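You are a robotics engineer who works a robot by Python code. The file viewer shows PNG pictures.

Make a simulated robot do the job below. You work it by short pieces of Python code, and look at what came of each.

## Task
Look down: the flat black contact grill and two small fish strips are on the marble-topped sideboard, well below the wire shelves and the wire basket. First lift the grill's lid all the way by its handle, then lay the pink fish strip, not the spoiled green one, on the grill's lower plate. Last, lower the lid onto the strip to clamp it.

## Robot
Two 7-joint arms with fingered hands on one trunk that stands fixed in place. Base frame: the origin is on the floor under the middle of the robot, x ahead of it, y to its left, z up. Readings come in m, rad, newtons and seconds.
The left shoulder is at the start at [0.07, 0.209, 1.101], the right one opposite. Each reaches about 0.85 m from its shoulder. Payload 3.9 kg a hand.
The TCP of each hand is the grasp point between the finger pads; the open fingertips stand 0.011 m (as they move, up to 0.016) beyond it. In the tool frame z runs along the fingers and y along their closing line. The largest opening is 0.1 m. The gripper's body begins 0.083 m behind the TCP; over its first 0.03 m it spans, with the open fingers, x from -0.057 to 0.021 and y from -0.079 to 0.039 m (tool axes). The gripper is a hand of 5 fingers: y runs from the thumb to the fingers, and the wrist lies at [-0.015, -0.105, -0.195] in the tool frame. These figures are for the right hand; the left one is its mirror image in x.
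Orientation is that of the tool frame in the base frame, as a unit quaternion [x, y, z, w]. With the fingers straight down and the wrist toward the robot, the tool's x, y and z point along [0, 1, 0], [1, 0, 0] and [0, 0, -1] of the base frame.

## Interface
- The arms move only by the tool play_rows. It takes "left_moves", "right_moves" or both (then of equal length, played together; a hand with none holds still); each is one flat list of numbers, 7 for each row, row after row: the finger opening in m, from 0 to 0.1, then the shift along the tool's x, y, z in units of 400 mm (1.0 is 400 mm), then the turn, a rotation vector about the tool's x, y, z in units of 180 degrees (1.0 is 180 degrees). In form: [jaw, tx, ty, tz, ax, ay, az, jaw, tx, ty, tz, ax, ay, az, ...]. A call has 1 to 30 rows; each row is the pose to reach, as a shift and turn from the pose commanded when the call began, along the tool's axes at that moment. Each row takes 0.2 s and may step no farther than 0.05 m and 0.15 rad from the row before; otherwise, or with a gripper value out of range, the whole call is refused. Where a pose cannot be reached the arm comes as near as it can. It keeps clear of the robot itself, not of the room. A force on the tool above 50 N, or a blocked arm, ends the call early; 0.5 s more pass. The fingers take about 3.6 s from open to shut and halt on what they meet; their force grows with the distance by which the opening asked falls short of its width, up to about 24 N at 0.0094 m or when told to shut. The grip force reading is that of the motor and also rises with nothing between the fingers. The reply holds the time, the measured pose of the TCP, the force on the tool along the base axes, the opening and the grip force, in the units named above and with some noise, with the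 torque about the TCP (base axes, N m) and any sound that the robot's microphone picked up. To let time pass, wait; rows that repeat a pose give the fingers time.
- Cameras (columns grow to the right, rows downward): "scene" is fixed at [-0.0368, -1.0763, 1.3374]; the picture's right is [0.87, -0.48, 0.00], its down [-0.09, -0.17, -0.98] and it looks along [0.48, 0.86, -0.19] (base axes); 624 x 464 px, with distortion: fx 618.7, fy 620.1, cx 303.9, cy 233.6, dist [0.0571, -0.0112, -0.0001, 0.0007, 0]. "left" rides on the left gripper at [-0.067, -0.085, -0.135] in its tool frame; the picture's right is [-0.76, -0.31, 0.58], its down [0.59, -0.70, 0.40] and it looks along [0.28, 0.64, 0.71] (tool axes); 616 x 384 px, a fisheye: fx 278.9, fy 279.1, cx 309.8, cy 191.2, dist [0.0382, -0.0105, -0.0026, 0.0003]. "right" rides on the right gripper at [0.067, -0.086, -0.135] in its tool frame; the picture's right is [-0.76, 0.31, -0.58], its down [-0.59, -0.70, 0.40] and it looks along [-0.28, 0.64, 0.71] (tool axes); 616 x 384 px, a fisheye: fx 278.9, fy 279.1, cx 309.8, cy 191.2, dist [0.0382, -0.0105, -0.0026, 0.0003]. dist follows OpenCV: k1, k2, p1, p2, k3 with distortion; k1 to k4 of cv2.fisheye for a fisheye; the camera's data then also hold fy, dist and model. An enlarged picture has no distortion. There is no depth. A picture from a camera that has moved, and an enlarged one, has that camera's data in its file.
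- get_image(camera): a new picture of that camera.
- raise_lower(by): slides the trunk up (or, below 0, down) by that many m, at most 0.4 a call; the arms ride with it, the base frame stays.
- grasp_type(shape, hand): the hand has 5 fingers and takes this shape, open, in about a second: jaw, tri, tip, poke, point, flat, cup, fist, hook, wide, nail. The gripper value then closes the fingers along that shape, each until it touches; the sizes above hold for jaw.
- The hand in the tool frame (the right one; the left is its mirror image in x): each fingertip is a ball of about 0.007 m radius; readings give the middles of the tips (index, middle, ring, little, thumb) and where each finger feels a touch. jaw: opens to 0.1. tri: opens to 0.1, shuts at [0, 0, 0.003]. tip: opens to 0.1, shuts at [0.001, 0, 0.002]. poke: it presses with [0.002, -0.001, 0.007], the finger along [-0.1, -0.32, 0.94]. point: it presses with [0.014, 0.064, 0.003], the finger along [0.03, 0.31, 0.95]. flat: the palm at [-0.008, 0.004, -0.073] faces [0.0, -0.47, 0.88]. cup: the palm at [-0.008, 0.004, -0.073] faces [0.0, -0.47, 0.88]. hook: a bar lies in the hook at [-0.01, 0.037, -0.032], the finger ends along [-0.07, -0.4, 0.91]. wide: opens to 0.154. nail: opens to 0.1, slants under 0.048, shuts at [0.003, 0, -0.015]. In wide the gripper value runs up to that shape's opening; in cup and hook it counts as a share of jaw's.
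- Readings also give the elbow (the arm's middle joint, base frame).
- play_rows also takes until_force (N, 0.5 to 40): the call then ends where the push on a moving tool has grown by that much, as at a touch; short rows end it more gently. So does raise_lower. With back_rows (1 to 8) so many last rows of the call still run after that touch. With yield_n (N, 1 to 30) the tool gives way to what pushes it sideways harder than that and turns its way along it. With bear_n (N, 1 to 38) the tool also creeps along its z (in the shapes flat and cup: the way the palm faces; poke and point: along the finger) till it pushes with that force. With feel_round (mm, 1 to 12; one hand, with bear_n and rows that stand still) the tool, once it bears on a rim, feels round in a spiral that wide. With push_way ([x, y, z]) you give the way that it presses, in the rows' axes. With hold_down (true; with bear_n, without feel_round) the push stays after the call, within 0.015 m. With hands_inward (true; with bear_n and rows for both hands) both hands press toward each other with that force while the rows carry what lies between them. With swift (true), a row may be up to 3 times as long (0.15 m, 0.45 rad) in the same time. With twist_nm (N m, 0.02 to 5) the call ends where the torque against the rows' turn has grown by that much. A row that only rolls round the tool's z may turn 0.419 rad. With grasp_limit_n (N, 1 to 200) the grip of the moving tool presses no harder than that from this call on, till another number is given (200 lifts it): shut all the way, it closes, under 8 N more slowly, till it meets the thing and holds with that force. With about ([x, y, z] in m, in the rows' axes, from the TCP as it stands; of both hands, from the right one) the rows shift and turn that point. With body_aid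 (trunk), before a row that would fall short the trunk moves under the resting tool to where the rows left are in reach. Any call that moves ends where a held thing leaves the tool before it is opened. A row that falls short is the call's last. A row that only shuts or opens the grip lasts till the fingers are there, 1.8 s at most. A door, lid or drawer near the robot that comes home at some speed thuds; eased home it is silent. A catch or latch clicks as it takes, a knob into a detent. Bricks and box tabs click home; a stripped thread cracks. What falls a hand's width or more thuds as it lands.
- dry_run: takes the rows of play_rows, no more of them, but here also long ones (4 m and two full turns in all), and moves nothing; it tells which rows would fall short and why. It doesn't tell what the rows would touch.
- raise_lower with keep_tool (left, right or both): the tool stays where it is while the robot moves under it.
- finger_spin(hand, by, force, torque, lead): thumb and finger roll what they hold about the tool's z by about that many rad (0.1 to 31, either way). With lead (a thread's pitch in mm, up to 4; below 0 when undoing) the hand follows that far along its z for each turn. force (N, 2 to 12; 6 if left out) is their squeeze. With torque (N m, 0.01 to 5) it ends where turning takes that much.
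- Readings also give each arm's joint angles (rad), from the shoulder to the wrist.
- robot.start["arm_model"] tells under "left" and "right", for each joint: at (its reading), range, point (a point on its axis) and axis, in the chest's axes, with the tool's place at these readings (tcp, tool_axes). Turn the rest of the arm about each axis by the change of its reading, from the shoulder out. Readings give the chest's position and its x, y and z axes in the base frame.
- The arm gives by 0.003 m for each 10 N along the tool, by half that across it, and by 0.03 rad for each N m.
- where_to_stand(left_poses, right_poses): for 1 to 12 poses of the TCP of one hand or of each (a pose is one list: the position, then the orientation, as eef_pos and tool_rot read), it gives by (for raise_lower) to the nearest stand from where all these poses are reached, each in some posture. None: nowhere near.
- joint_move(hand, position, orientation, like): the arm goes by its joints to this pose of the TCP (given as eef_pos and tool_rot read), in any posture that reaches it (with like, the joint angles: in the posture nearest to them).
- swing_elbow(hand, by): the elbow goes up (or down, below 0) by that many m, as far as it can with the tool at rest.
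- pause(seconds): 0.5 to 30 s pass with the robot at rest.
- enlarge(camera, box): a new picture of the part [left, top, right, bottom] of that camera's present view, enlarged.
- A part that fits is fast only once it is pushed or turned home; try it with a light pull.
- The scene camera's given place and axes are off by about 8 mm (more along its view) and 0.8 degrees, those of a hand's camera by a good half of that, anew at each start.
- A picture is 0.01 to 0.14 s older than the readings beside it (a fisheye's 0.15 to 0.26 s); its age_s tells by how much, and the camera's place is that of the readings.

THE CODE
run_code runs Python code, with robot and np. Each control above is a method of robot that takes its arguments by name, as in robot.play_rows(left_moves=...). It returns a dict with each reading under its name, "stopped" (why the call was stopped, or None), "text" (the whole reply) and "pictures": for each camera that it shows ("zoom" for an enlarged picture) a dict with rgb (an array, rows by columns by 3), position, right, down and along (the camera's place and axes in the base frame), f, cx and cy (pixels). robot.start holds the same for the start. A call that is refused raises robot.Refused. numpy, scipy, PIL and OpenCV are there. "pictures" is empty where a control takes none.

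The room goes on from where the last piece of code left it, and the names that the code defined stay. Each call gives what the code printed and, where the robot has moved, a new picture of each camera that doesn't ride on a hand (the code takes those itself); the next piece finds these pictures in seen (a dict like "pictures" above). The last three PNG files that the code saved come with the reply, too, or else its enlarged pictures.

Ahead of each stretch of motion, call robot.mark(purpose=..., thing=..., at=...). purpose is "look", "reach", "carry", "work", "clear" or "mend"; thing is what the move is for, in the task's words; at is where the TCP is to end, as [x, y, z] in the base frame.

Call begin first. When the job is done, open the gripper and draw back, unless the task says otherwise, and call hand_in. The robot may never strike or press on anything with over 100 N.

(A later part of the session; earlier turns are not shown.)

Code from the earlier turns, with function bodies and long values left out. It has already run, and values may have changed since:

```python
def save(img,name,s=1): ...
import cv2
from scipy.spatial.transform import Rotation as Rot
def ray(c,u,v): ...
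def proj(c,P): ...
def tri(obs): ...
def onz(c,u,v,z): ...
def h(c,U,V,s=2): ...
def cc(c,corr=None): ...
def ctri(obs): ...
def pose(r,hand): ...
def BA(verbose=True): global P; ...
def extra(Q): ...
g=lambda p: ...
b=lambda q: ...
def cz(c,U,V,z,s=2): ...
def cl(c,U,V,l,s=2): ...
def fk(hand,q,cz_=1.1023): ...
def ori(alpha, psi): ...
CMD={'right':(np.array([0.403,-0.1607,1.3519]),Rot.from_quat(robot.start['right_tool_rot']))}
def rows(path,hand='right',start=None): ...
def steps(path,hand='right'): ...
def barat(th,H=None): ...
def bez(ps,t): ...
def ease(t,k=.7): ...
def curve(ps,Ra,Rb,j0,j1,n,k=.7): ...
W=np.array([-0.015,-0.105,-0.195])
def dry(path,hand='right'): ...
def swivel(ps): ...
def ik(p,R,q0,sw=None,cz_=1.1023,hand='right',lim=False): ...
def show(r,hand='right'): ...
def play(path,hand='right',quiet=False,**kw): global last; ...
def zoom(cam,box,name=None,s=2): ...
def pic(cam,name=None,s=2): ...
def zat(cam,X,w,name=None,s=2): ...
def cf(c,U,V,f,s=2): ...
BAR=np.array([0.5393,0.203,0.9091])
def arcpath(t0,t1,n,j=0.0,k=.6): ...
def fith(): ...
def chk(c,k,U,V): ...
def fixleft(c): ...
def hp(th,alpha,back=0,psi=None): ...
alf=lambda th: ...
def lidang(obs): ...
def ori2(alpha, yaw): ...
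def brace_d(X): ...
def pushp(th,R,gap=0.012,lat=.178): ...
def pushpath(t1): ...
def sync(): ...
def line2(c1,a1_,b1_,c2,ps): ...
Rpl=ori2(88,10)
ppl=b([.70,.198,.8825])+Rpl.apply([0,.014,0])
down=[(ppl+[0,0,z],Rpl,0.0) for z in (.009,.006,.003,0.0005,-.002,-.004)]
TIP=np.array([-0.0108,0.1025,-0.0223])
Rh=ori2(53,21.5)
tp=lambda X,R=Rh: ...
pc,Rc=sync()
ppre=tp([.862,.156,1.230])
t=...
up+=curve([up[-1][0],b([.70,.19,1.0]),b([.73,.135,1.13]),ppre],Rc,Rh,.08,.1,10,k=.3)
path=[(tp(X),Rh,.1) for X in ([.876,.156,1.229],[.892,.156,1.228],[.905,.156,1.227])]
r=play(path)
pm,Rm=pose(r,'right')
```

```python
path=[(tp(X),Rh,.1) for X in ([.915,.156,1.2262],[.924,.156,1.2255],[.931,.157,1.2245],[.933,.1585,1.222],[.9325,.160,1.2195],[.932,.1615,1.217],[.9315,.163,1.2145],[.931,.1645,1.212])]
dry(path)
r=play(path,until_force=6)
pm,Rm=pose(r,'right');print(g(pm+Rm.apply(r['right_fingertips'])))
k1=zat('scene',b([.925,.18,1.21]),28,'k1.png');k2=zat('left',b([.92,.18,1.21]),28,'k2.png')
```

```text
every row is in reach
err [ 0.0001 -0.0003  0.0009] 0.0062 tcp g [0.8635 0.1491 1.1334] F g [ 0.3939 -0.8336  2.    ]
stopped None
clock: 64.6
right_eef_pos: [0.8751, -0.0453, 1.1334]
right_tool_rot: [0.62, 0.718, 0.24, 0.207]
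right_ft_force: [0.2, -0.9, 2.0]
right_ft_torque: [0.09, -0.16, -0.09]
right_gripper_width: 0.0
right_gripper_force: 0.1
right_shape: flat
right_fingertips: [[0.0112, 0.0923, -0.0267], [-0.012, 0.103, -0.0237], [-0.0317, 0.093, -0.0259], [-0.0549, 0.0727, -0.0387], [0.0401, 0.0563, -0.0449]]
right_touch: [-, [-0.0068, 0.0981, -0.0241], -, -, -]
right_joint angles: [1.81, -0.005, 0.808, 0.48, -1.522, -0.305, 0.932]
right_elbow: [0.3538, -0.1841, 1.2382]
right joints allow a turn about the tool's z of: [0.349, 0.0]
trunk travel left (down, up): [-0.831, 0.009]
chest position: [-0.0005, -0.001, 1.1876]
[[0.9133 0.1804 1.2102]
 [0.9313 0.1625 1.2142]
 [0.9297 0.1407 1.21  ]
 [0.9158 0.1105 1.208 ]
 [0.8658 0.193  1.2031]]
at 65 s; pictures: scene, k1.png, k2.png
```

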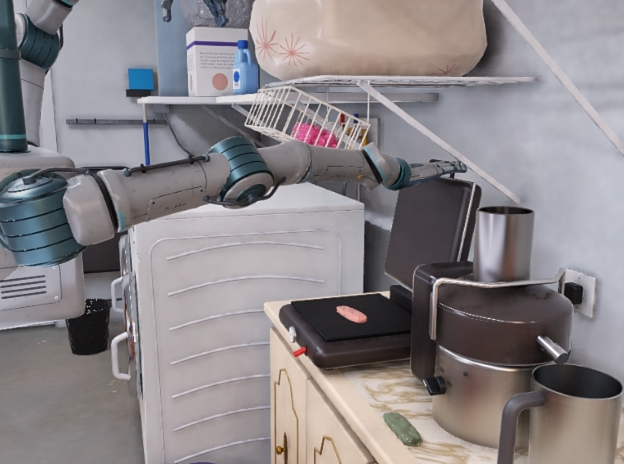

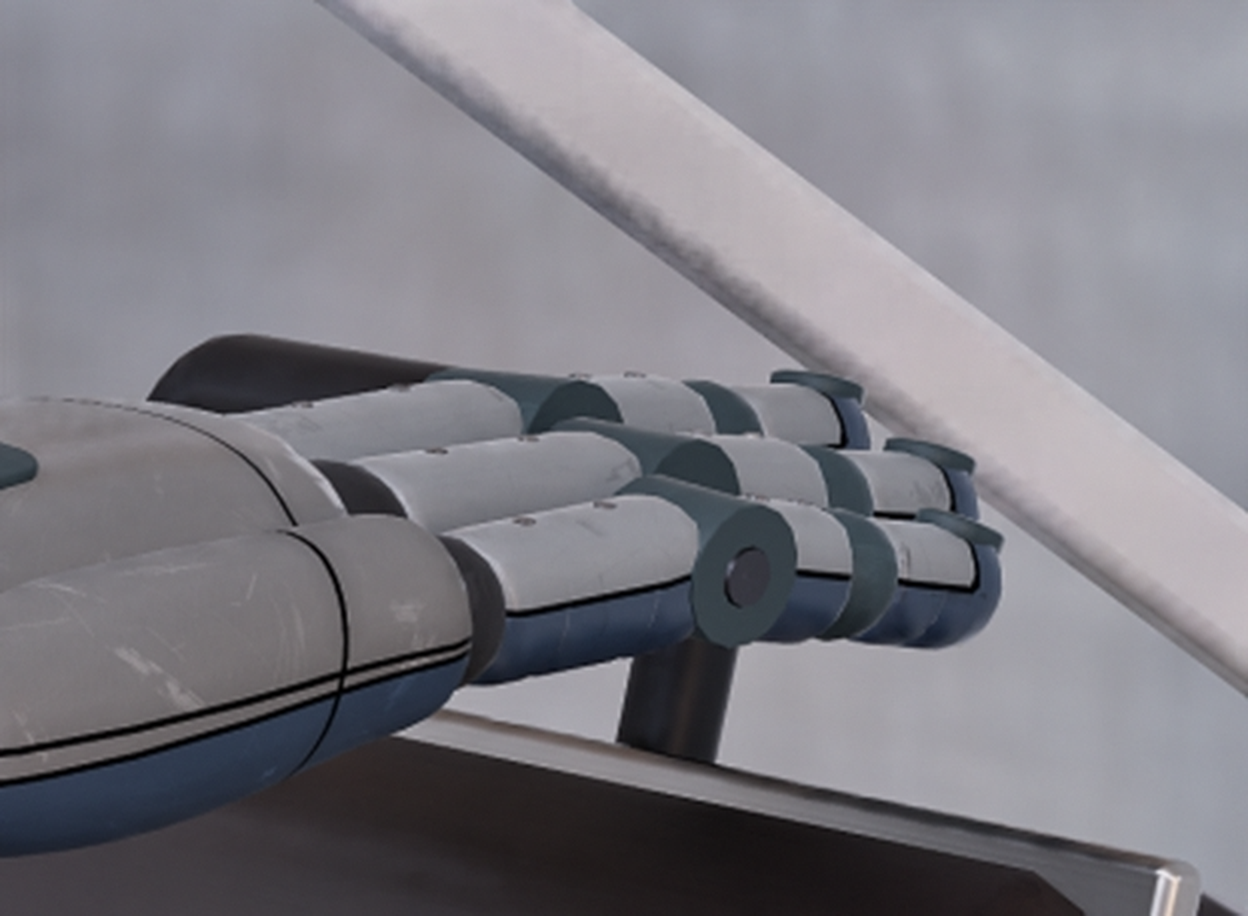

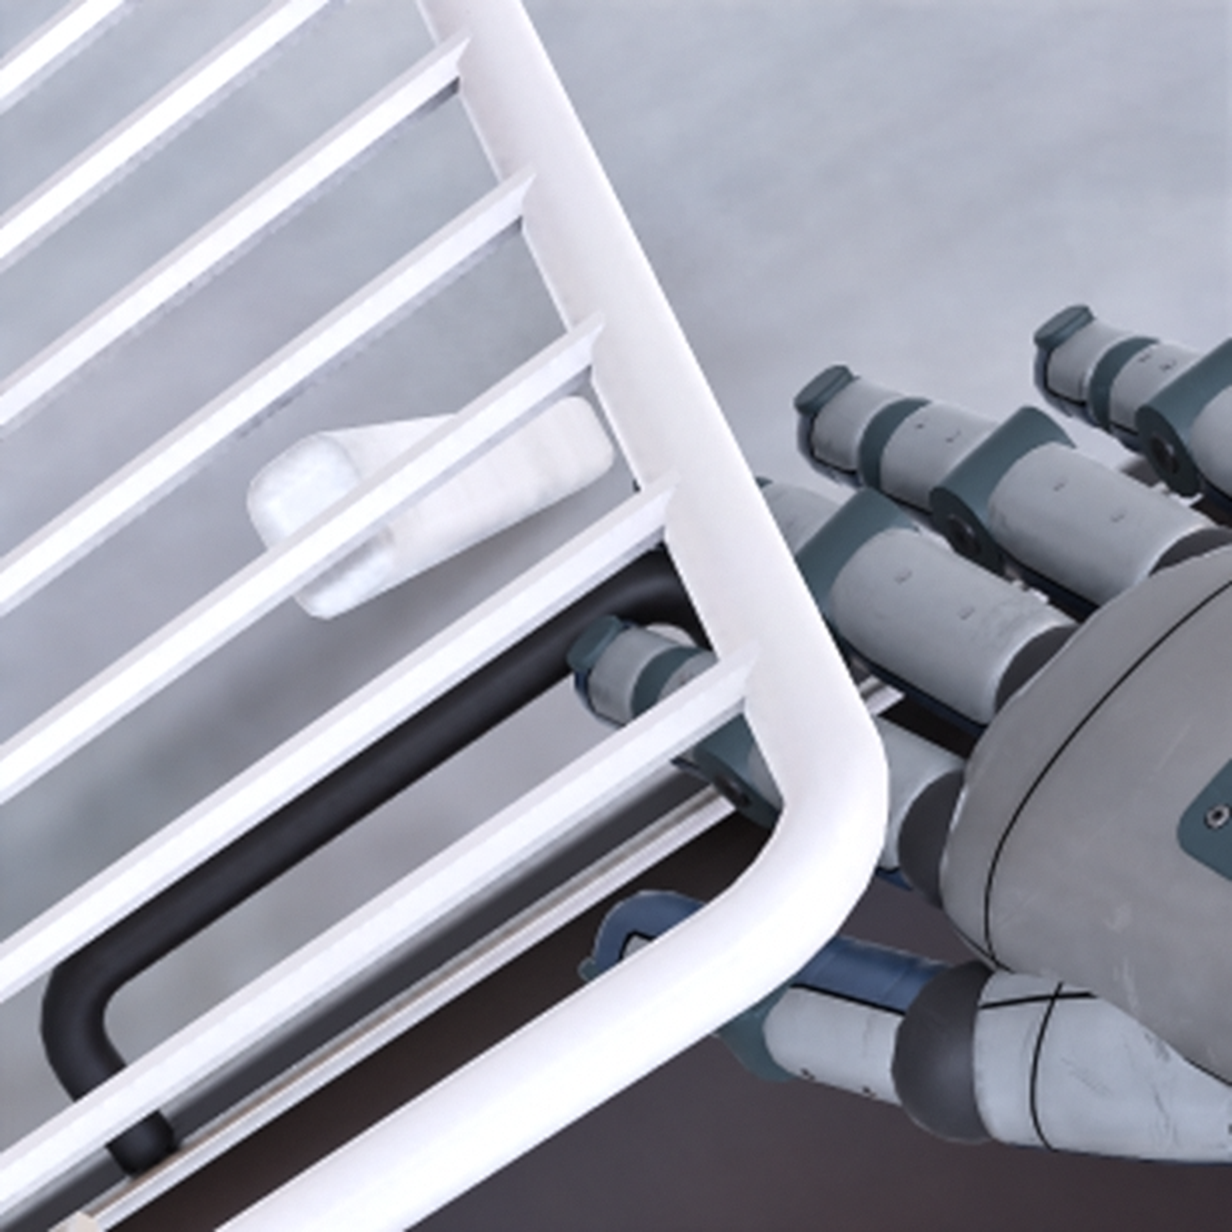

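```python
X0=np.array([.931,.1678,1.2088]);H0=np.array([.860,.1678,.8995])
def drag(th): return (tp(H0+Rot.from_euler('y',th-100.2,degrees=True).apply(X0-H0)),Rh,.1)
robot.mark(purpose='work',thing="grill's lid, drawn forward by its handle",at=[float(v) for v in drag(80)[0]])
path=[drag(t) for t in (100.2,100,99.4,98.5,97.3,96,94.7)]
dry(path+[drag(t) for t in (90,85,80)])
r=play(path)
k1=zat('scene',b([.90,.18,1.21]),40,'k1.png')
```

```text
every row is in reach
err [ 0.0037 -0.003   0.0033] 0.0172 tcp g [0.8371 0.1498 1.138 ] F g [ 3.2059 -4.1955  3.6   ]
stopped None
clock: 66.4
right_eef_pos: [0.8495, -0.0388, 1.138]
right_tool_rot: [0.623, 0.714, 0.244, 0.208]
right_ft_force: [2.2, -4.8, 3.6]
right_ft_torque: [0.36, -0.1, -0.29]
right_gripper_width: 0.093
right_gripper_force: 0.0
right_shape: flat
right_fingertips: [[0.0123, 0.0924, -0.027], [-0.0116, 0.1024, -0.0223], [-0.0317, 0.093, -0.0259], [-0.0549, 0.0727, -0.0387], [0.0401, 0.0563, -0.0449]]
right_touch: [-, [-0.008, 0.0998, -0.0221], -, -, -]
right_joint angles: [2.0, 0.054, 0.648, 0.833, -1.988, -0.332, 1.614]
right_elbow: [0.3421, -0.205, 1.2892]
right joints allow a turn about the tool's z of: [0.873, -0.175]
trunk travel left (down, up): [-0.831, 0.009]
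chest position: [-0.0002, -0.0003, 1.1887]
at 66 s; pictures: scene, k1.png
```

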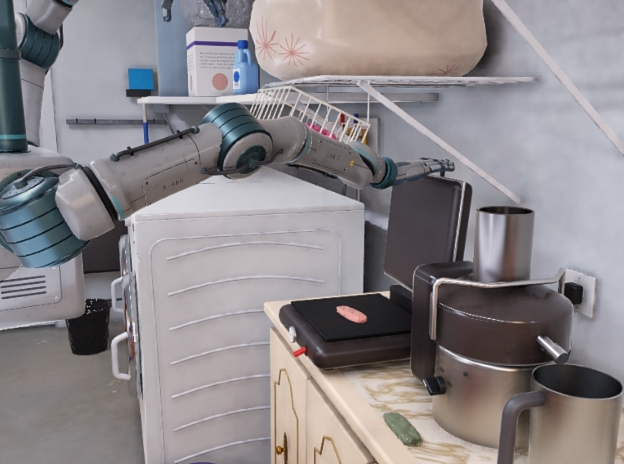

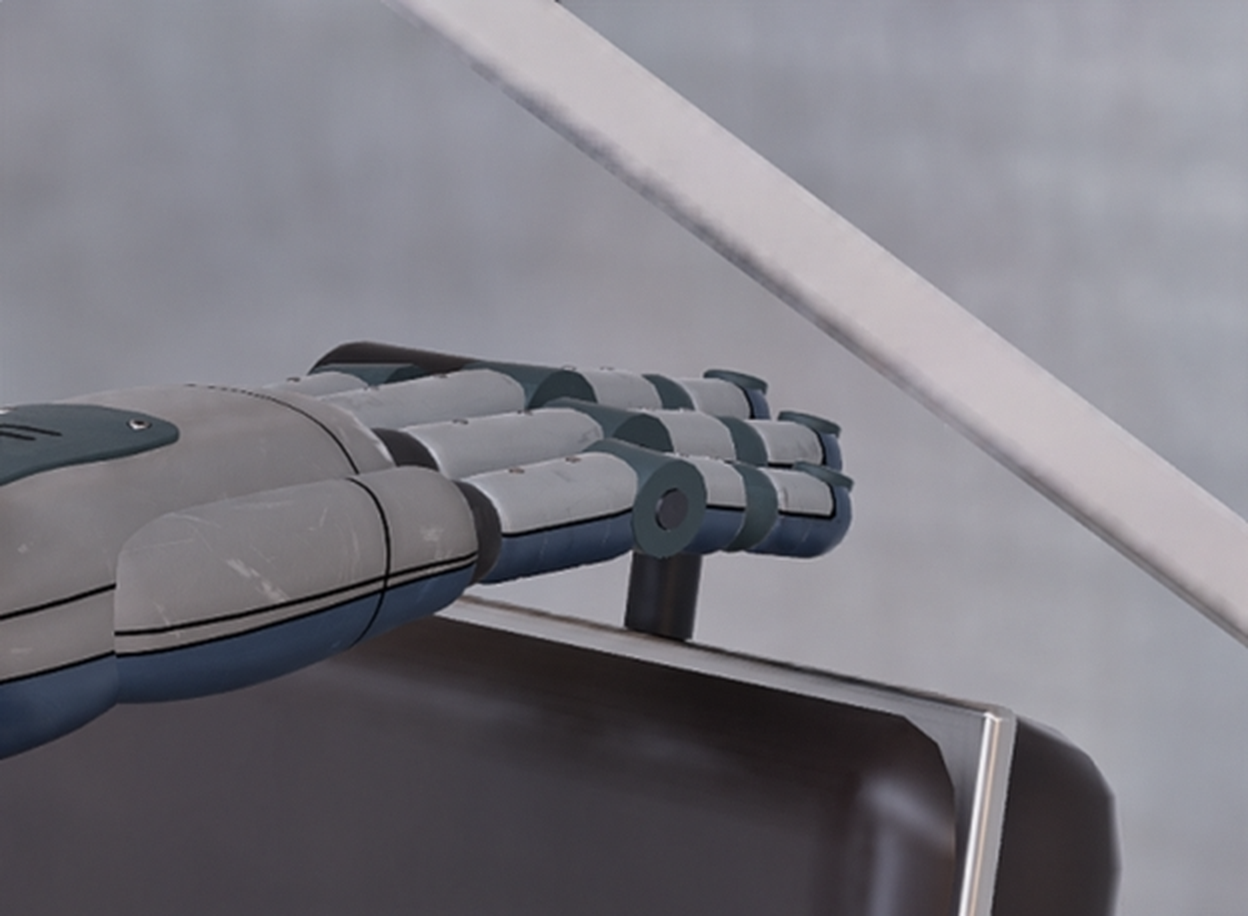

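```python
print(lidang({'rimFR':[h(k1,997,711)]}))
path=[drag(94.7+(79-94.7)*ease(i/9,.7)) for i in range(1,10)]
r=play(path)
k1=zat('scene',b([.80,.18,1.21]),55,'k1.png');k2=pic('right','k2.png')
```

```text
(np.float64(95.27533960028808), array([ 0. , -0.5]))
err [ 0.0007 -0.0047  0.0044] 0.0239 tcp g [0.7474 0.148  1.1384] F g [ 0.8965 -4.4109  2.5   ]
stopped None
clock: 68.6
right_eef_pos: [0.7616, -0.0207, 1.1384]
right_tool_rot: [0.622, 0.712, 0.248, 0.21]
right_ft_force: [-0.1, -4.5, 2.5]
right_ft_torque: [0.41, -0.28, -0.31]
right_gripper_width: 0.0
right_gripper_force: 0.1
right_shape: flat
right_fingertips: [[0.0126, 0.0933, -0.028], [-0.0094, 0.1007, -0.0214], [-0.0317, 0.093, -0.0259], [-0.0549, 0.0727, -0.0387], [0.0401, 0.0563, -0.0449]]
right_touch: [-, [-0.0067, 0.0974, -0.0215], -, -, -]
right_joint angles: [2.18, 0.264, 0.787, 1.401, -2.323, -0.679, 2.047]
right_elbow: [0.3149, -0.2638, 1.3331]
right joints allow a turn about the tool's z of: [1.571, -1.571]
trunk travel left (down, up): [-0.831, 0.009]
chest position: [-0.0007, -0.0005, 1.1887]
at 69 s; pictures: scene, k1.png, k2.png
```

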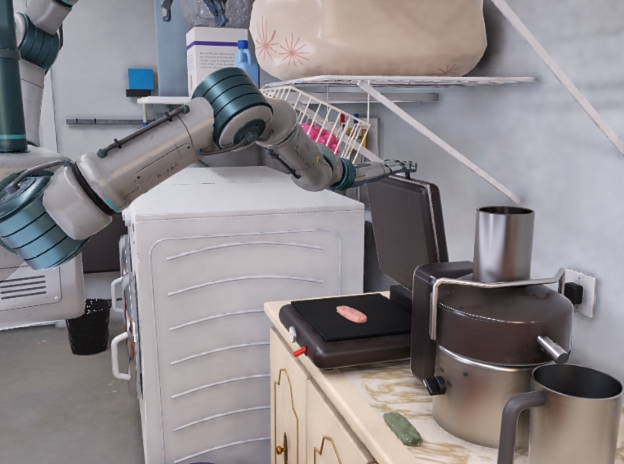

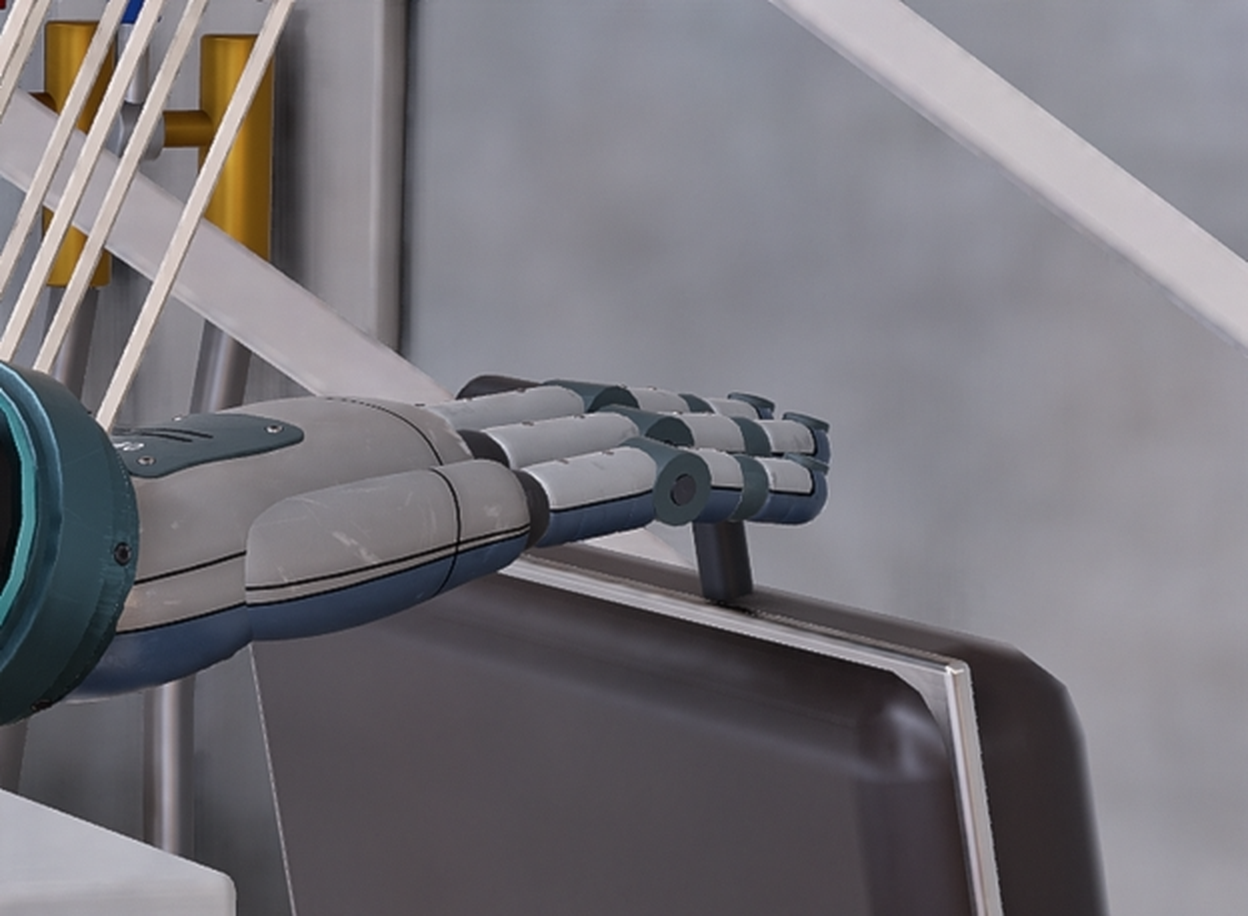

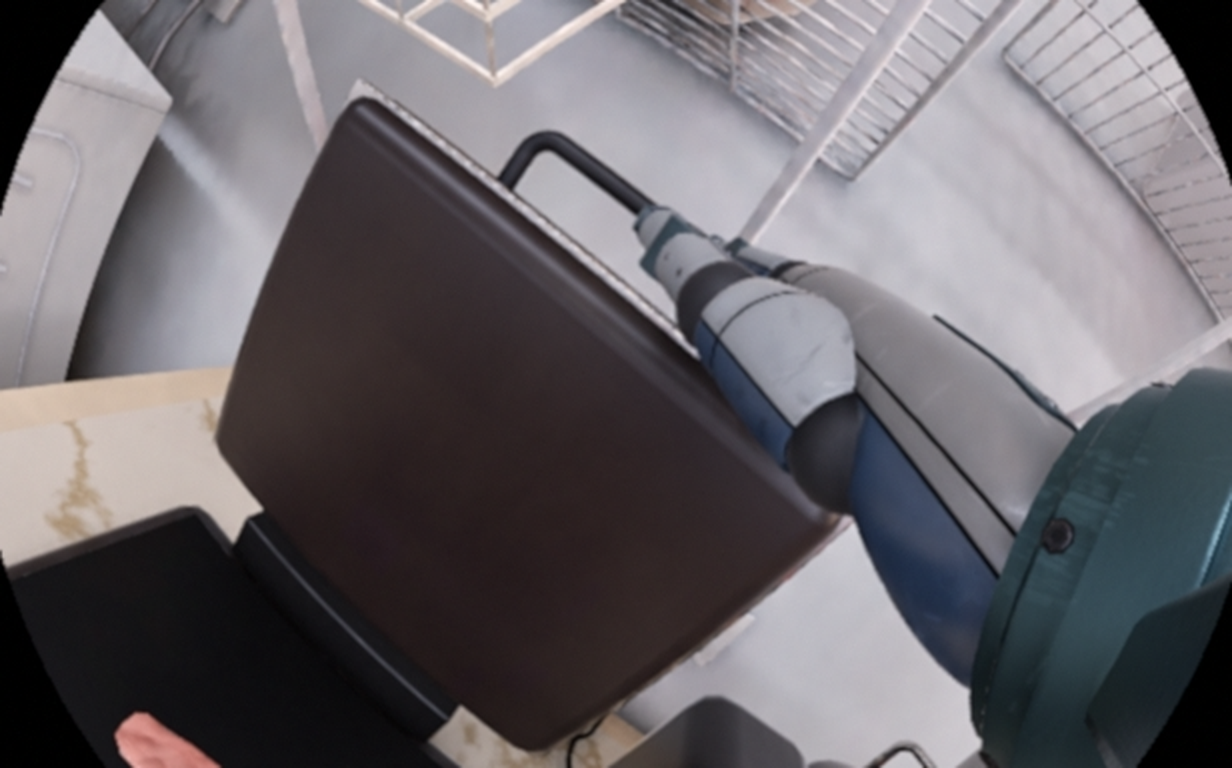

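```python
TH,e=lidang({'rimFR':[h(k1,958,663)],'hrootR':[h(k1,727,596)]});print(TH,e)
BAR[1]=0.203;HINGE=np.array([0.860,0.203,0.8985]);DEPTH=0.008;YOFF=-0.002
alf=lambda th:float(np.interp(th,[0,30,60,80],[29,35,38,36]))
pc,Rc=CMD['right']
pa=b([.708,.132,1.150])
pathA=[(pc+b([0,-.008,.005]),Rc,.1),(pc+b([-.002,-.015,.010]),Rc,.1),(pc+b([-.015,-.02,.013]),Rc,.1),(pc+b([-.03,-.021,.015]),Rc,.1),(pa,Rc,.1)]
pb_,Rb=hp(TH,alf(TH),back=.042)
pathB=[(p,R,.022) for p,R,j in curve([pa,b([.71,.15,1.21]),pb_-Rb.apply([0,0,.025]),pb_],Rc,Rb,.022,.022,14,k=.6)]
for i,(p,R,j) in enumerate(pathB):
    y=max(.018,.057-.0028*i)
    print(g(p),g(p+R.apply([-.009,y,.011])),round(brace_d(g(p+R.apply([-.012,.05+(y-.018)*.7,-.022]))),3),g(p+R.apply([.075,-.086,-.14])))
dry(pathA[-1:]+pathB[1::2]+[(*hp(t,alf(t)),0) for t in (TH,70,60,50,40,30,20,15,10,5,0,-1)]+[(*hp(0,alf(0),back=.05),.03)])
```

```text
79.07525452401997 [-0.2 -0.  -0.2 -1.4]
[0.7084 0.1341 1.1566] [0.7601 0.1443 1.1827] 0.103 [0.5382 0.1479 1.2153]
[0.7097 0.1372 1.1657] [0.759  0.1459 1.1908] 0.097 [0.5388 0.1512 1.2224]
[0.7124 0.1414 1.1763] [0.7593 0.1485 1.2007] 0.088 [0.5407 0.1557 1.2306]
[0.7167 0.1465 1.1878] [0.7613 0.152  1.2113] 0.078 [0.5442 0.1612 1.2392]
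[0.7228 0.1524 1.1992] [0.7649 0.1563 1.2218] 0.067 [0.5494 0.1676 1.2475]
[0.7303 0.1587 1.2098] [0.7701 0.161  1.2314] 0.056 [0.5561 0.1746 1.2547]
[0.7389 0.1652 1.219 ] [0.7763 0.1661 1.2395] 0.046 [0.564  0.1819 1.2605]
[0.748  0.1715 1.2263] [0.783  0.171  1.2456] 0.037 [0.5723 0.189  1.2643]
[0.7568 0.1771 1.2314] [0.7896 0.1754 1.2493] 0.03 [0.5805 0.1956 1.2662]
[0.7648 0.1819 1.2344] [0.7954 0.1793 1.2508] 0.026 [0.588  0.2014 1.266 ]
[0.7715 0.1857 1.2355] [0.8001 0.1823 1.2502] 0.024 [0.5944 0.2062 1.2643]
[0.7767 0.1885 1.2351] [0.8033 0.1844 1.248 ] 0.024 [0.5993 0.2098 1.2615]
[0.7804 0.1903 1.2339] [0.8051 0.1859 1.2448] 0.025 [0.6028 0.2124 1.2584]
[0.7826 0.1914 1.2326] [0.8056 0.1867 1.2413] 0.027 [0.6049 0.214  1.2557]
right hand would fall short: row 19, 20, 21 (row 19: joint 5, 7 at its end (1 is at the shoulder); short by 0.011 m and 0.017 rad; another posture of the arm reaches the last pose; with body_aid the robot looks for a place from which the rows are in reach)
at 69 s; pictures: scene
```

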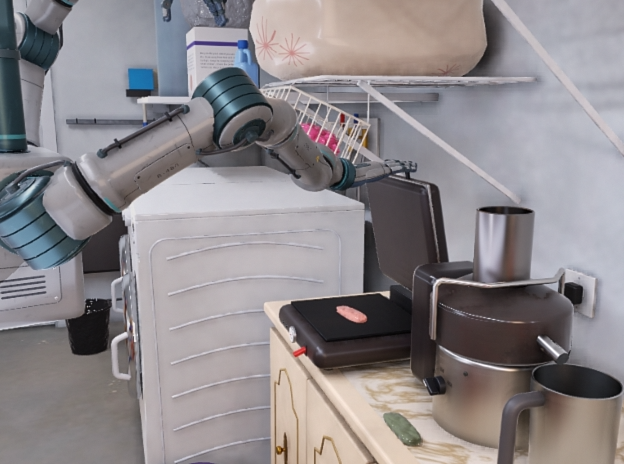

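```python
robot.mark(purpose='reach',thing="grill lid's handle",at=[float(v) for v in hp(TH,alf(TH))[0]])
r=play(pathA,quiet=True);print(r['stopped'])
k1b=zat('scene',b([.80,.18,1.21]),55,'k1b.png')
sh=cv2.phaseCorrelate(k1b['rgb'][320:450,440:570].mean(2),k1['rgb'][320:450,440:570].mean(2));print('lid shift px',sh)
if abs(sh[0][0])<6 and sh[1]>.3:
    r=robot.grasp_type(shape='tri',hand='right')
    r=robot.raise_lower(by=-0.11,keep_tool='right');last=r;print(r['stopped'],r['chest position'])
    pc,Rc=sync()
    alf=lambda th:float(np.interp(th,[0,30,60,80],[26,33,38,36]))
    pathB=curve([pc,b([.71,.15,1.21]),pb_-Rb.apply([0,0,.025]),pb_],Rc,Rb,.022,.022,14,k=.6)
    dry(pathB[1::2]+[(*hp(t,alf(t)),0) for t in (TH,70,60,50,40,30,20,15,10,5,0,-1)]+[(*hp(0,alf(0),back=.05),.03)])
    r=play(pathB)
    k1=zat('scene',b([.80,.18,1.23]),55,'k1.png');k2=zoom('right',[230,170,400,330],'k2.png')
```

```text
err [ 0.0018 -0.0008 -0.0004] 0.0036 tcp g [0.7098 0.1312 1.1496] F g [-0.368  -0.1859  0.6   ]
None
lid shift px ((1.189308734630302, -0.22971910694313635), 0.7533919117096548)
None [0.0007, -0.0012, 1.0784]
sync [ 0.0001  0.0001 -0.0014] [0.0013 0.0018 0.0011]
every row is in reach
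err [-0.0004  0.0006 -0.0004] 0.0058 tcp g [0.7822 0.1919 1.2322] F g [-0.6477 -0.7619  0.6   ]
stopped None
clock: 76.6
right_eef_pos: [0.8053, 0.0144, 1.2322]
right_tool_rot: [0.638, 0.61, 0.397, 0.252]
right_ft_force: [-0.8, -0.6, 0.6]
right_ft_torque: [-0.01, 0.0, -0.01]
right_gripper_width: 0.0207
right_gripper_force: 0.1
right_shape: tri
right_fingertips: [[0.0089, 0.0171, 0.0039], [-0.0092, 0.0178, 0.0043], [-0.0224, -0.0169, -0.0413], [-0.0324, -0.0163, -0.0489], [-0.0001, -0.0191, 0.0031]]
right_joint angles: [2.286, 0.044, 0.796, 0.998, -2.183, -0.668, 2.14]
right_elbow: [0.3022, -0.2008, 1.2533]
right joints allow a turn about the tool's z of: [0.873, -1.222]
trunk travel left (down, up): [-0.721, 0.119]
chest position: [0.0007, -0.0012, 1.0783]
at 77 s; pictures: scene, k1b.png, k1.png, k2.png
```

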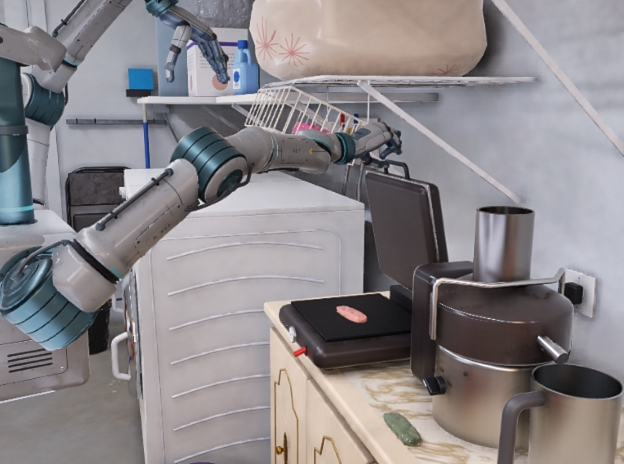

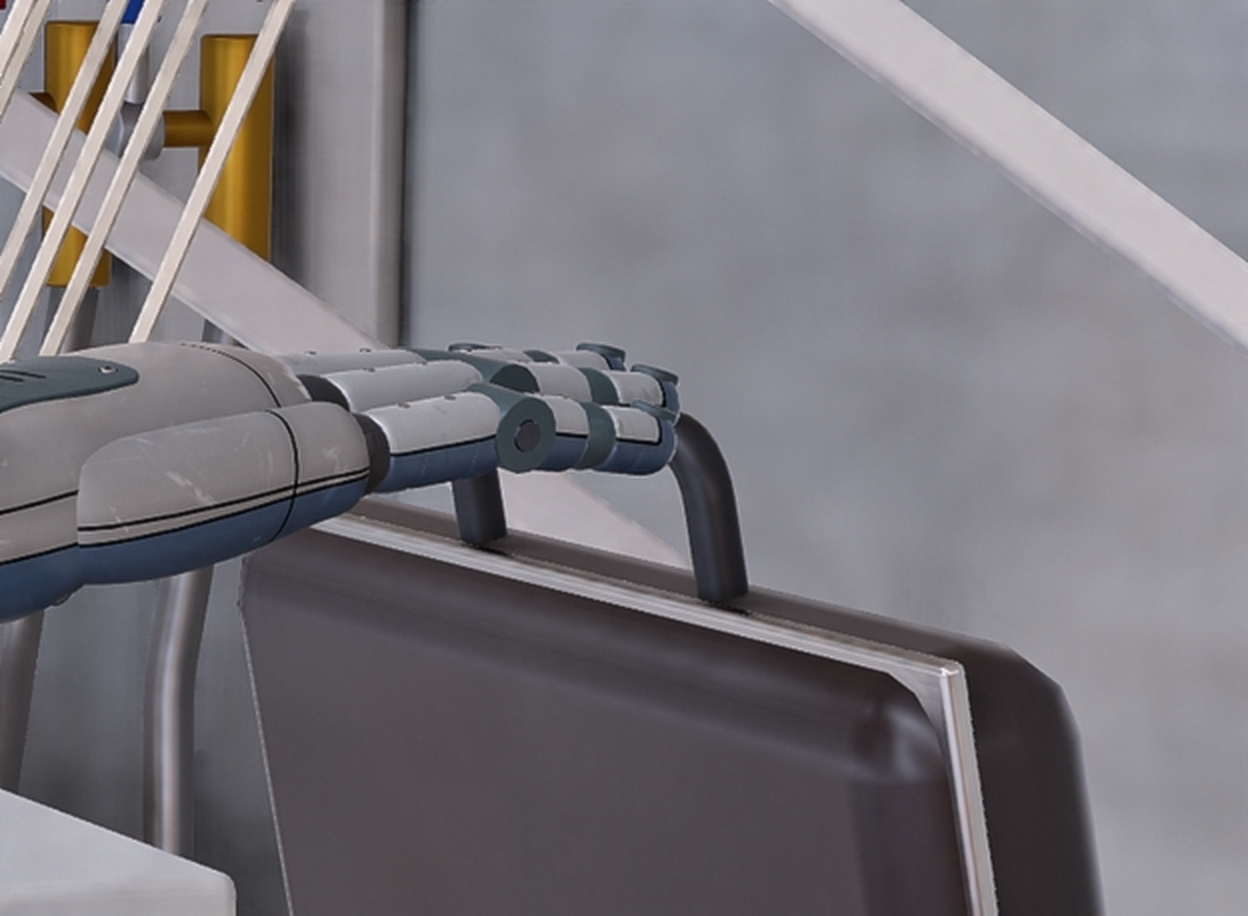

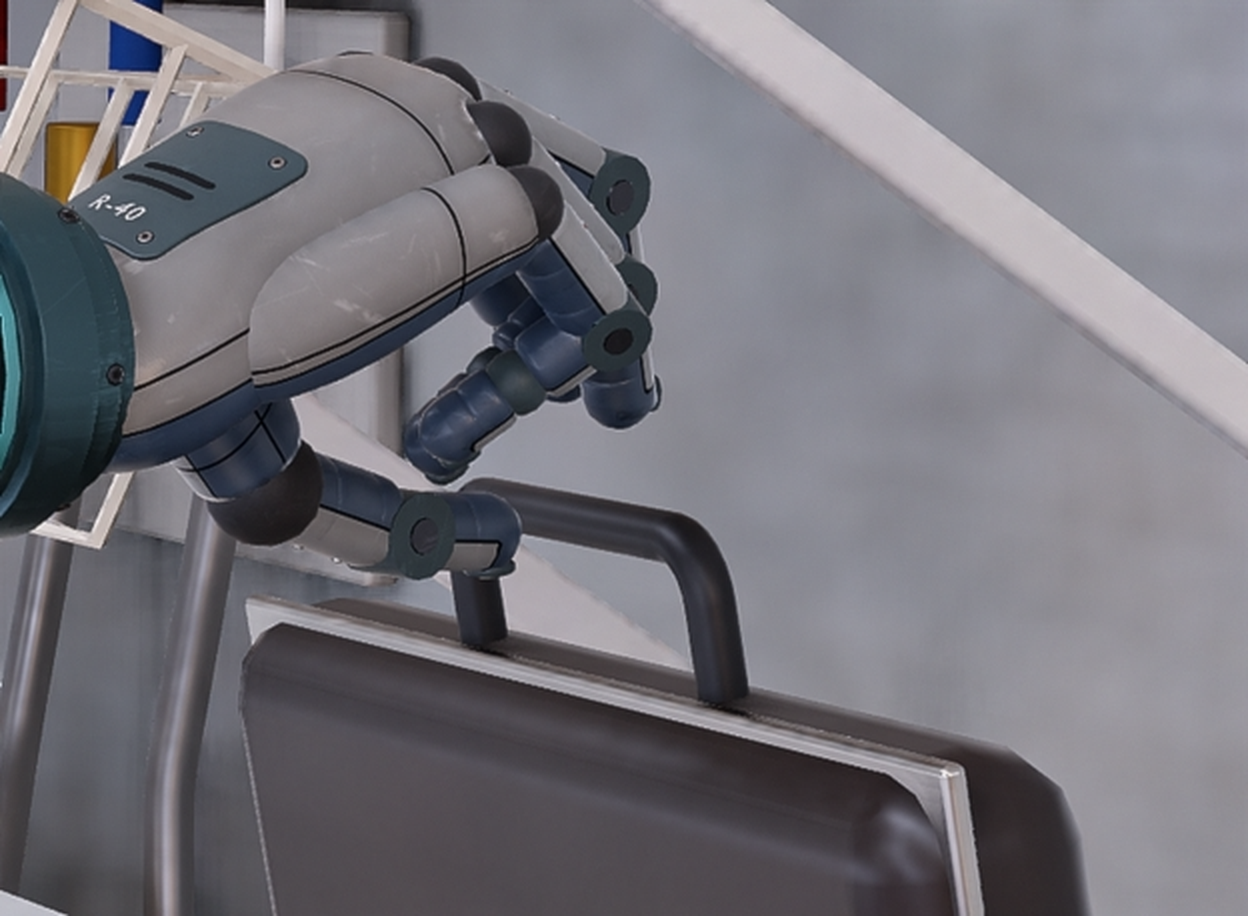

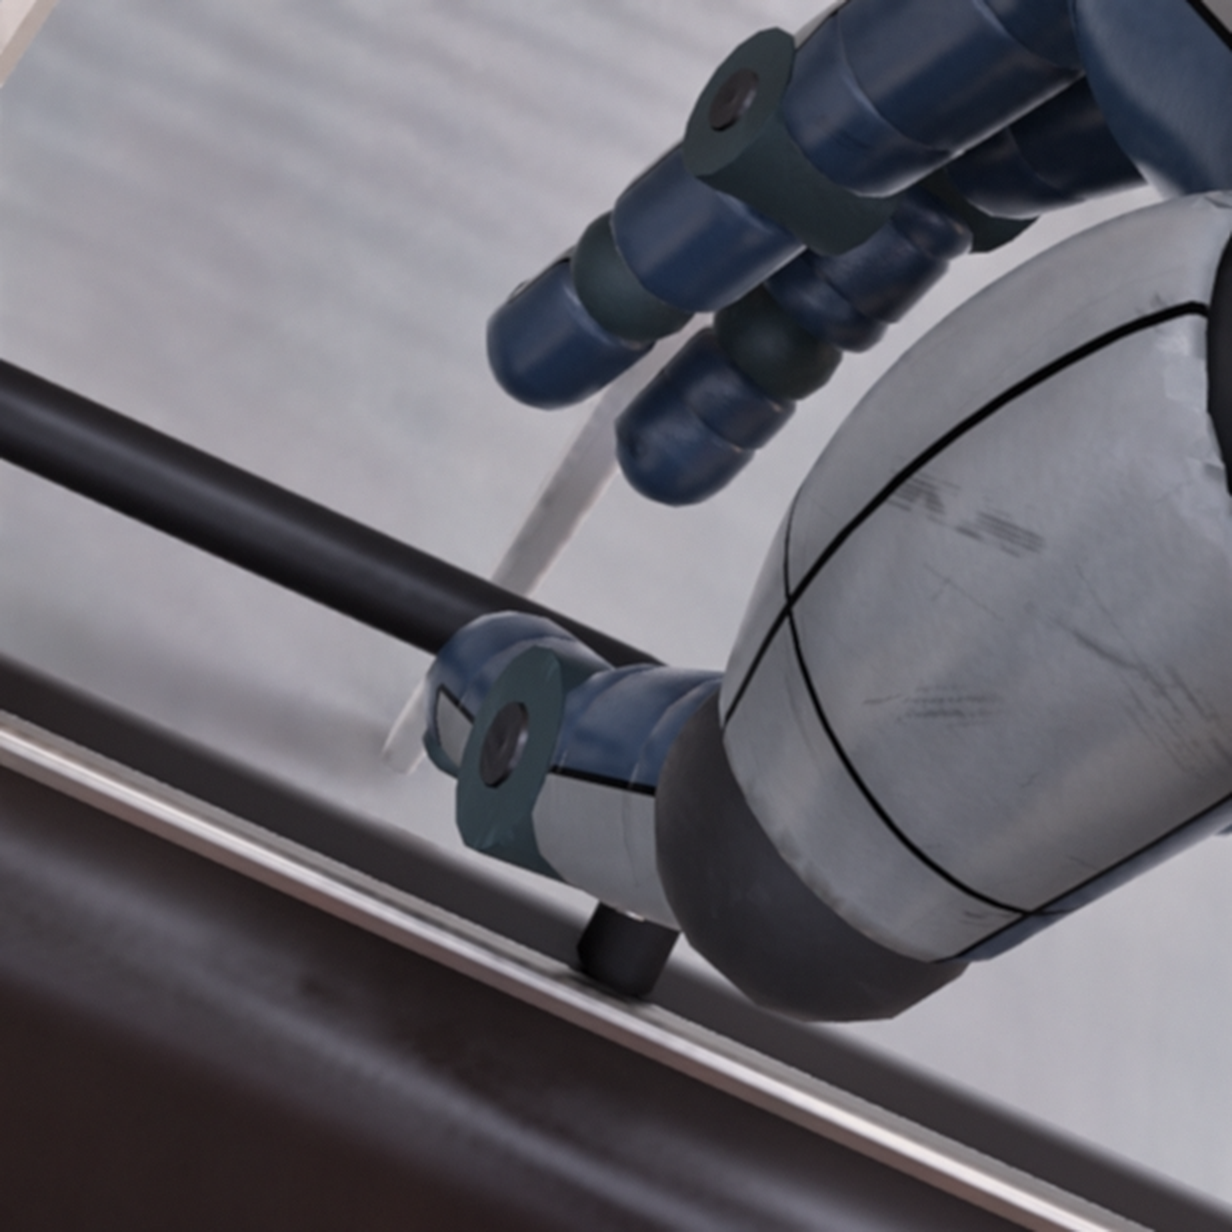

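```python
TH,e=lidang({'rimFR':[h(k1,955,765)],'hrootR':[h(k1,724,698)]});print(TH,e)
HINGE=np.array([0.860,0.203,0.8990]);YOFF=0.0
pg,Rg=hp(TH,alf(TH));print(g(pg),barat(TH))
pc,Rc=CMD['right']
r=play(curve([pc,pg],Rc,Rg,.021,.017,6,k=.5),quiet=True);print(r['stopped'],r.get('right_touch'),r['right_fingertips'])
if not r['stopped'] and np.linalg.norm(r['right_ft_force'])<3:
    r=play([(pg,Rg,0.0)]*2)
k1=zat('scene',b([.80,.18,1.23]),55,'k1.png');k2=zoom('right',[230,170,400,330],'k2.png')
```

```text
78.9416009597472 [-0.2  0.1 -0.1 -1.4]
[0.8145 0.2057 1.2113] [0.8084 0.203  1.2157]
err [-0.0009 -0.0015 -0.0003] 0.0068 tcp g [0.8136 0.2043 1.211 ] F g [-0.4343  0.1067 -0.6   ]
None None [[0.0091, 0.0154, 0.0048], [-0.0095, 0.0157, 0.0037], [-0.0224, -0.0169, -0.0413], [-0.0324, -0.0163, -0.0489], [0.0005, -0.0172, 0.0031]]
err [-0.0004  0.0019 -0.0022] 0.0059 tcp g [0.814  0.2076 1.2091] F g [ 1.2366 -0.0275 -0.2   ]
stopped None
clock: 80.1
right_eef_pos: [0.8398, 0.0227, 1.2091]
right_tool_rot: [0.638, 0.61, 0.397, 0.253]
right_ft_force: [1.2, -0.3, -0.2]
right_mean force: [0.93, 0.17, 0.21]
right_ft_torque: [0.01, 0.01, 0.0]
right_gripper_width: 0.0006
right_gripper_force: 24.3
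right_shape: tri
right_fingertips: [[0.0062, 0.0052, 0.0024], [-0.009, -0.0001, 0.0003], [-0.0232, -0.0189, -0.0501], [-0.0306, -0.0181, -0.0589], [-0.0001, -0.0057, 0.002]]
right_touch: [[0.0062, 0.0032, -0.0063], [-0.0058, 0.0053, -0.0123], -, -, [-0.0005, -0.0053, -0.005]]
right_joint angles: [2.138, -0.063, 0.77, 0.737, -2.161, -0.569, 2.049]
right_elbow: [0.3252, -0.1698, 1.2139]
right joints allow a turn about the tool's z of: [0.524, -0.873]
trunk travel left (down, up): [-0.721, 0.119]
chest position: [-0.0, -0.0002, 1.0783]
at 80 s; pictures: scene, k1.png, k2.png
```

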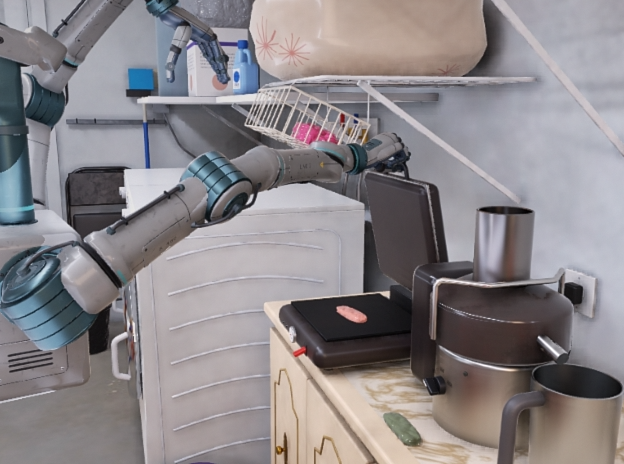

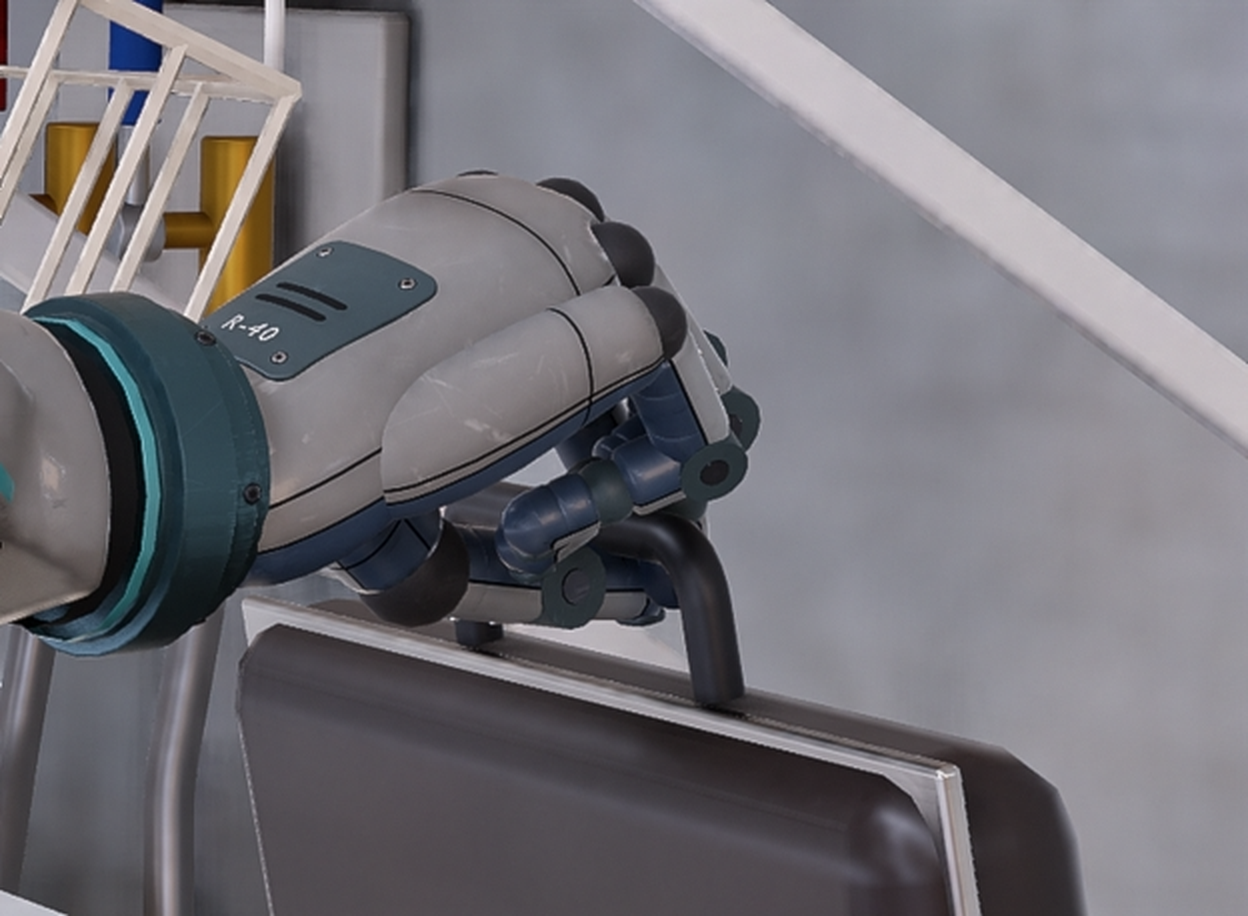

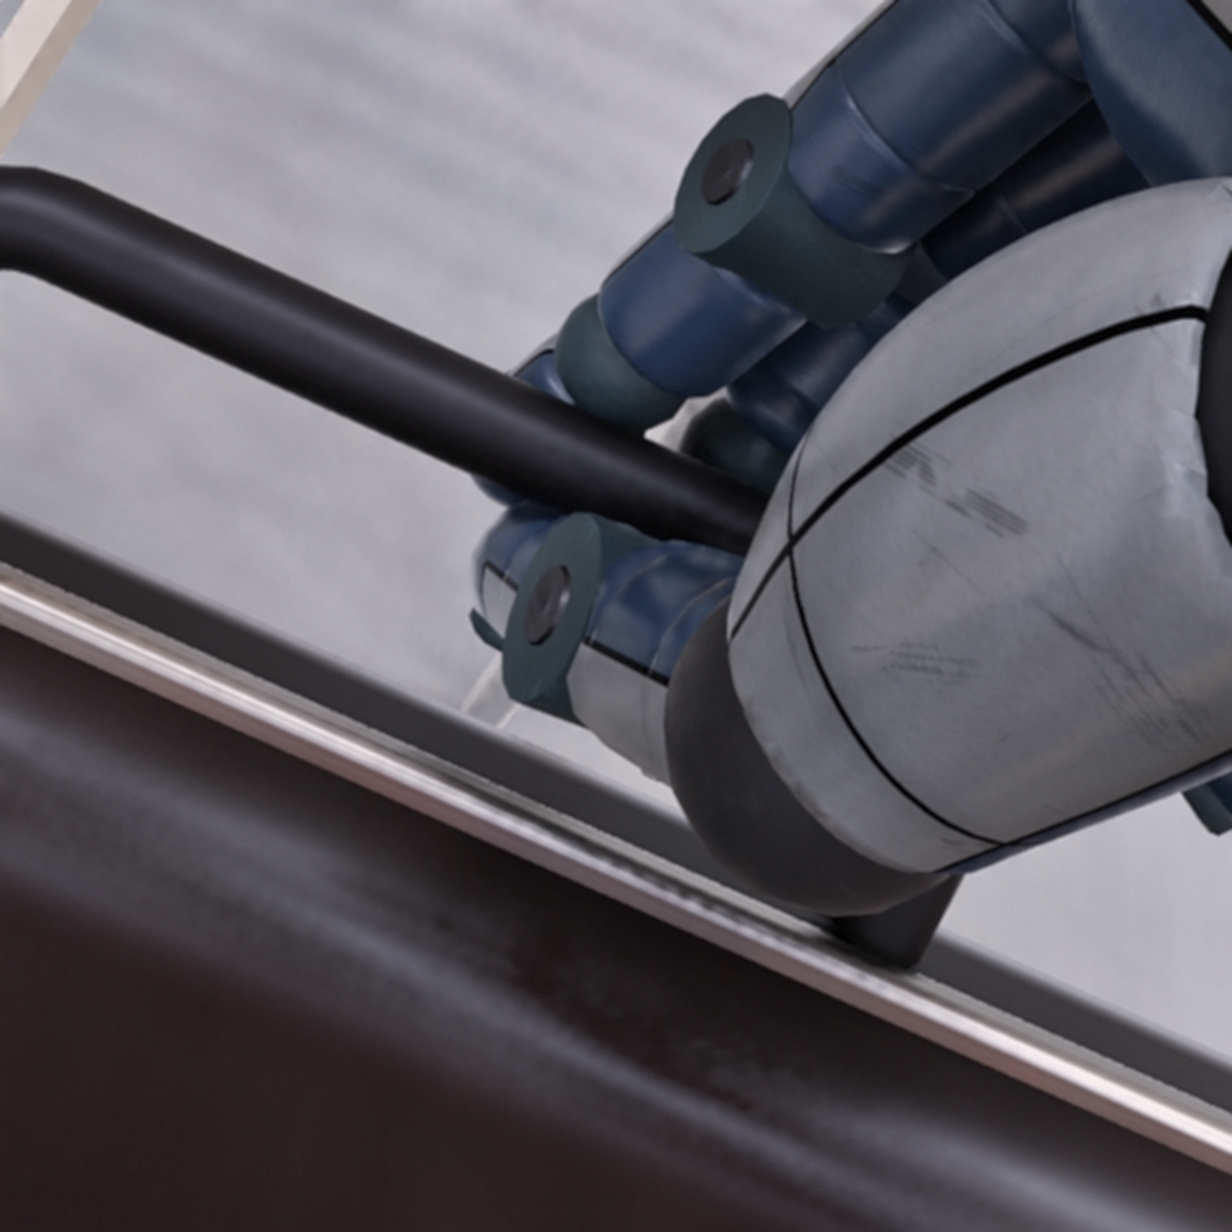

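```python
DEPTH=0.009;HINGE=np.array([0.860,0.203,0.8985])
path=arcpath(TH,5,20,k=.8);print(steps(path));dry(path)
robot.mark(purpose='work',thing="grill's lid, lowered onto the pink strip",at=[float(v) for v in hp(0,alf(0))[0]])
r=play(path)
k1=zoom('scene',[260,255,440,390],'k1.png');k2=pic('right','k2.png')
```

```text
[0.0288 0.0189]
every row is in reach
err [ 0.0064 -0.0005 -0.    ] 0.0062 tcp g [0.5554 0.2056 0.9331] F g [11.2401 -0.7353  0.1   ]
stopped None
clock: 84.6
right_eef_pos: [0.5871, 0.0778, 0.9331]
right_tool_rot: [0.602, 0.593, 0.437, 0.308]
right_ft_force: [10.8, -3.2, 0.1]
right_ft_torque: [0.07, -0.08, 0.01]
right_gripper_width: 0.0
right_gripper_force: 24.2
right_shape: tri
right_fingertips: [[0.0105, 0.0028, 0.0006], [-0.01, -0.0032, 0.0012], [-0.0233, -0.0187, -0.0549], [-0.0319, -0.0171, -0.0637], [-0.0003, -0.0049, 0.0022]]
right_touch: [[0.0099, 0.0015, -0.0065], [-0.0096, 0.003, -0.0136], -, -, [0.0001, -0.0054, -0.0074]]
right_joint angles: [1.723, 0.185, 0.981, 1.871, -2.601, -2.096, 3.016]
right_elbow: [0.3583, -0.239, 1.1025]
right joints allow a turn about the tool's z of: [0.524, -0.873]
trunk travel left (down, up): [-0.721, 0.119]
chest position: [0.0031, -0.0002, 1.0782]
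at 85 s; pictures: scene, k1.png, k2.png
```

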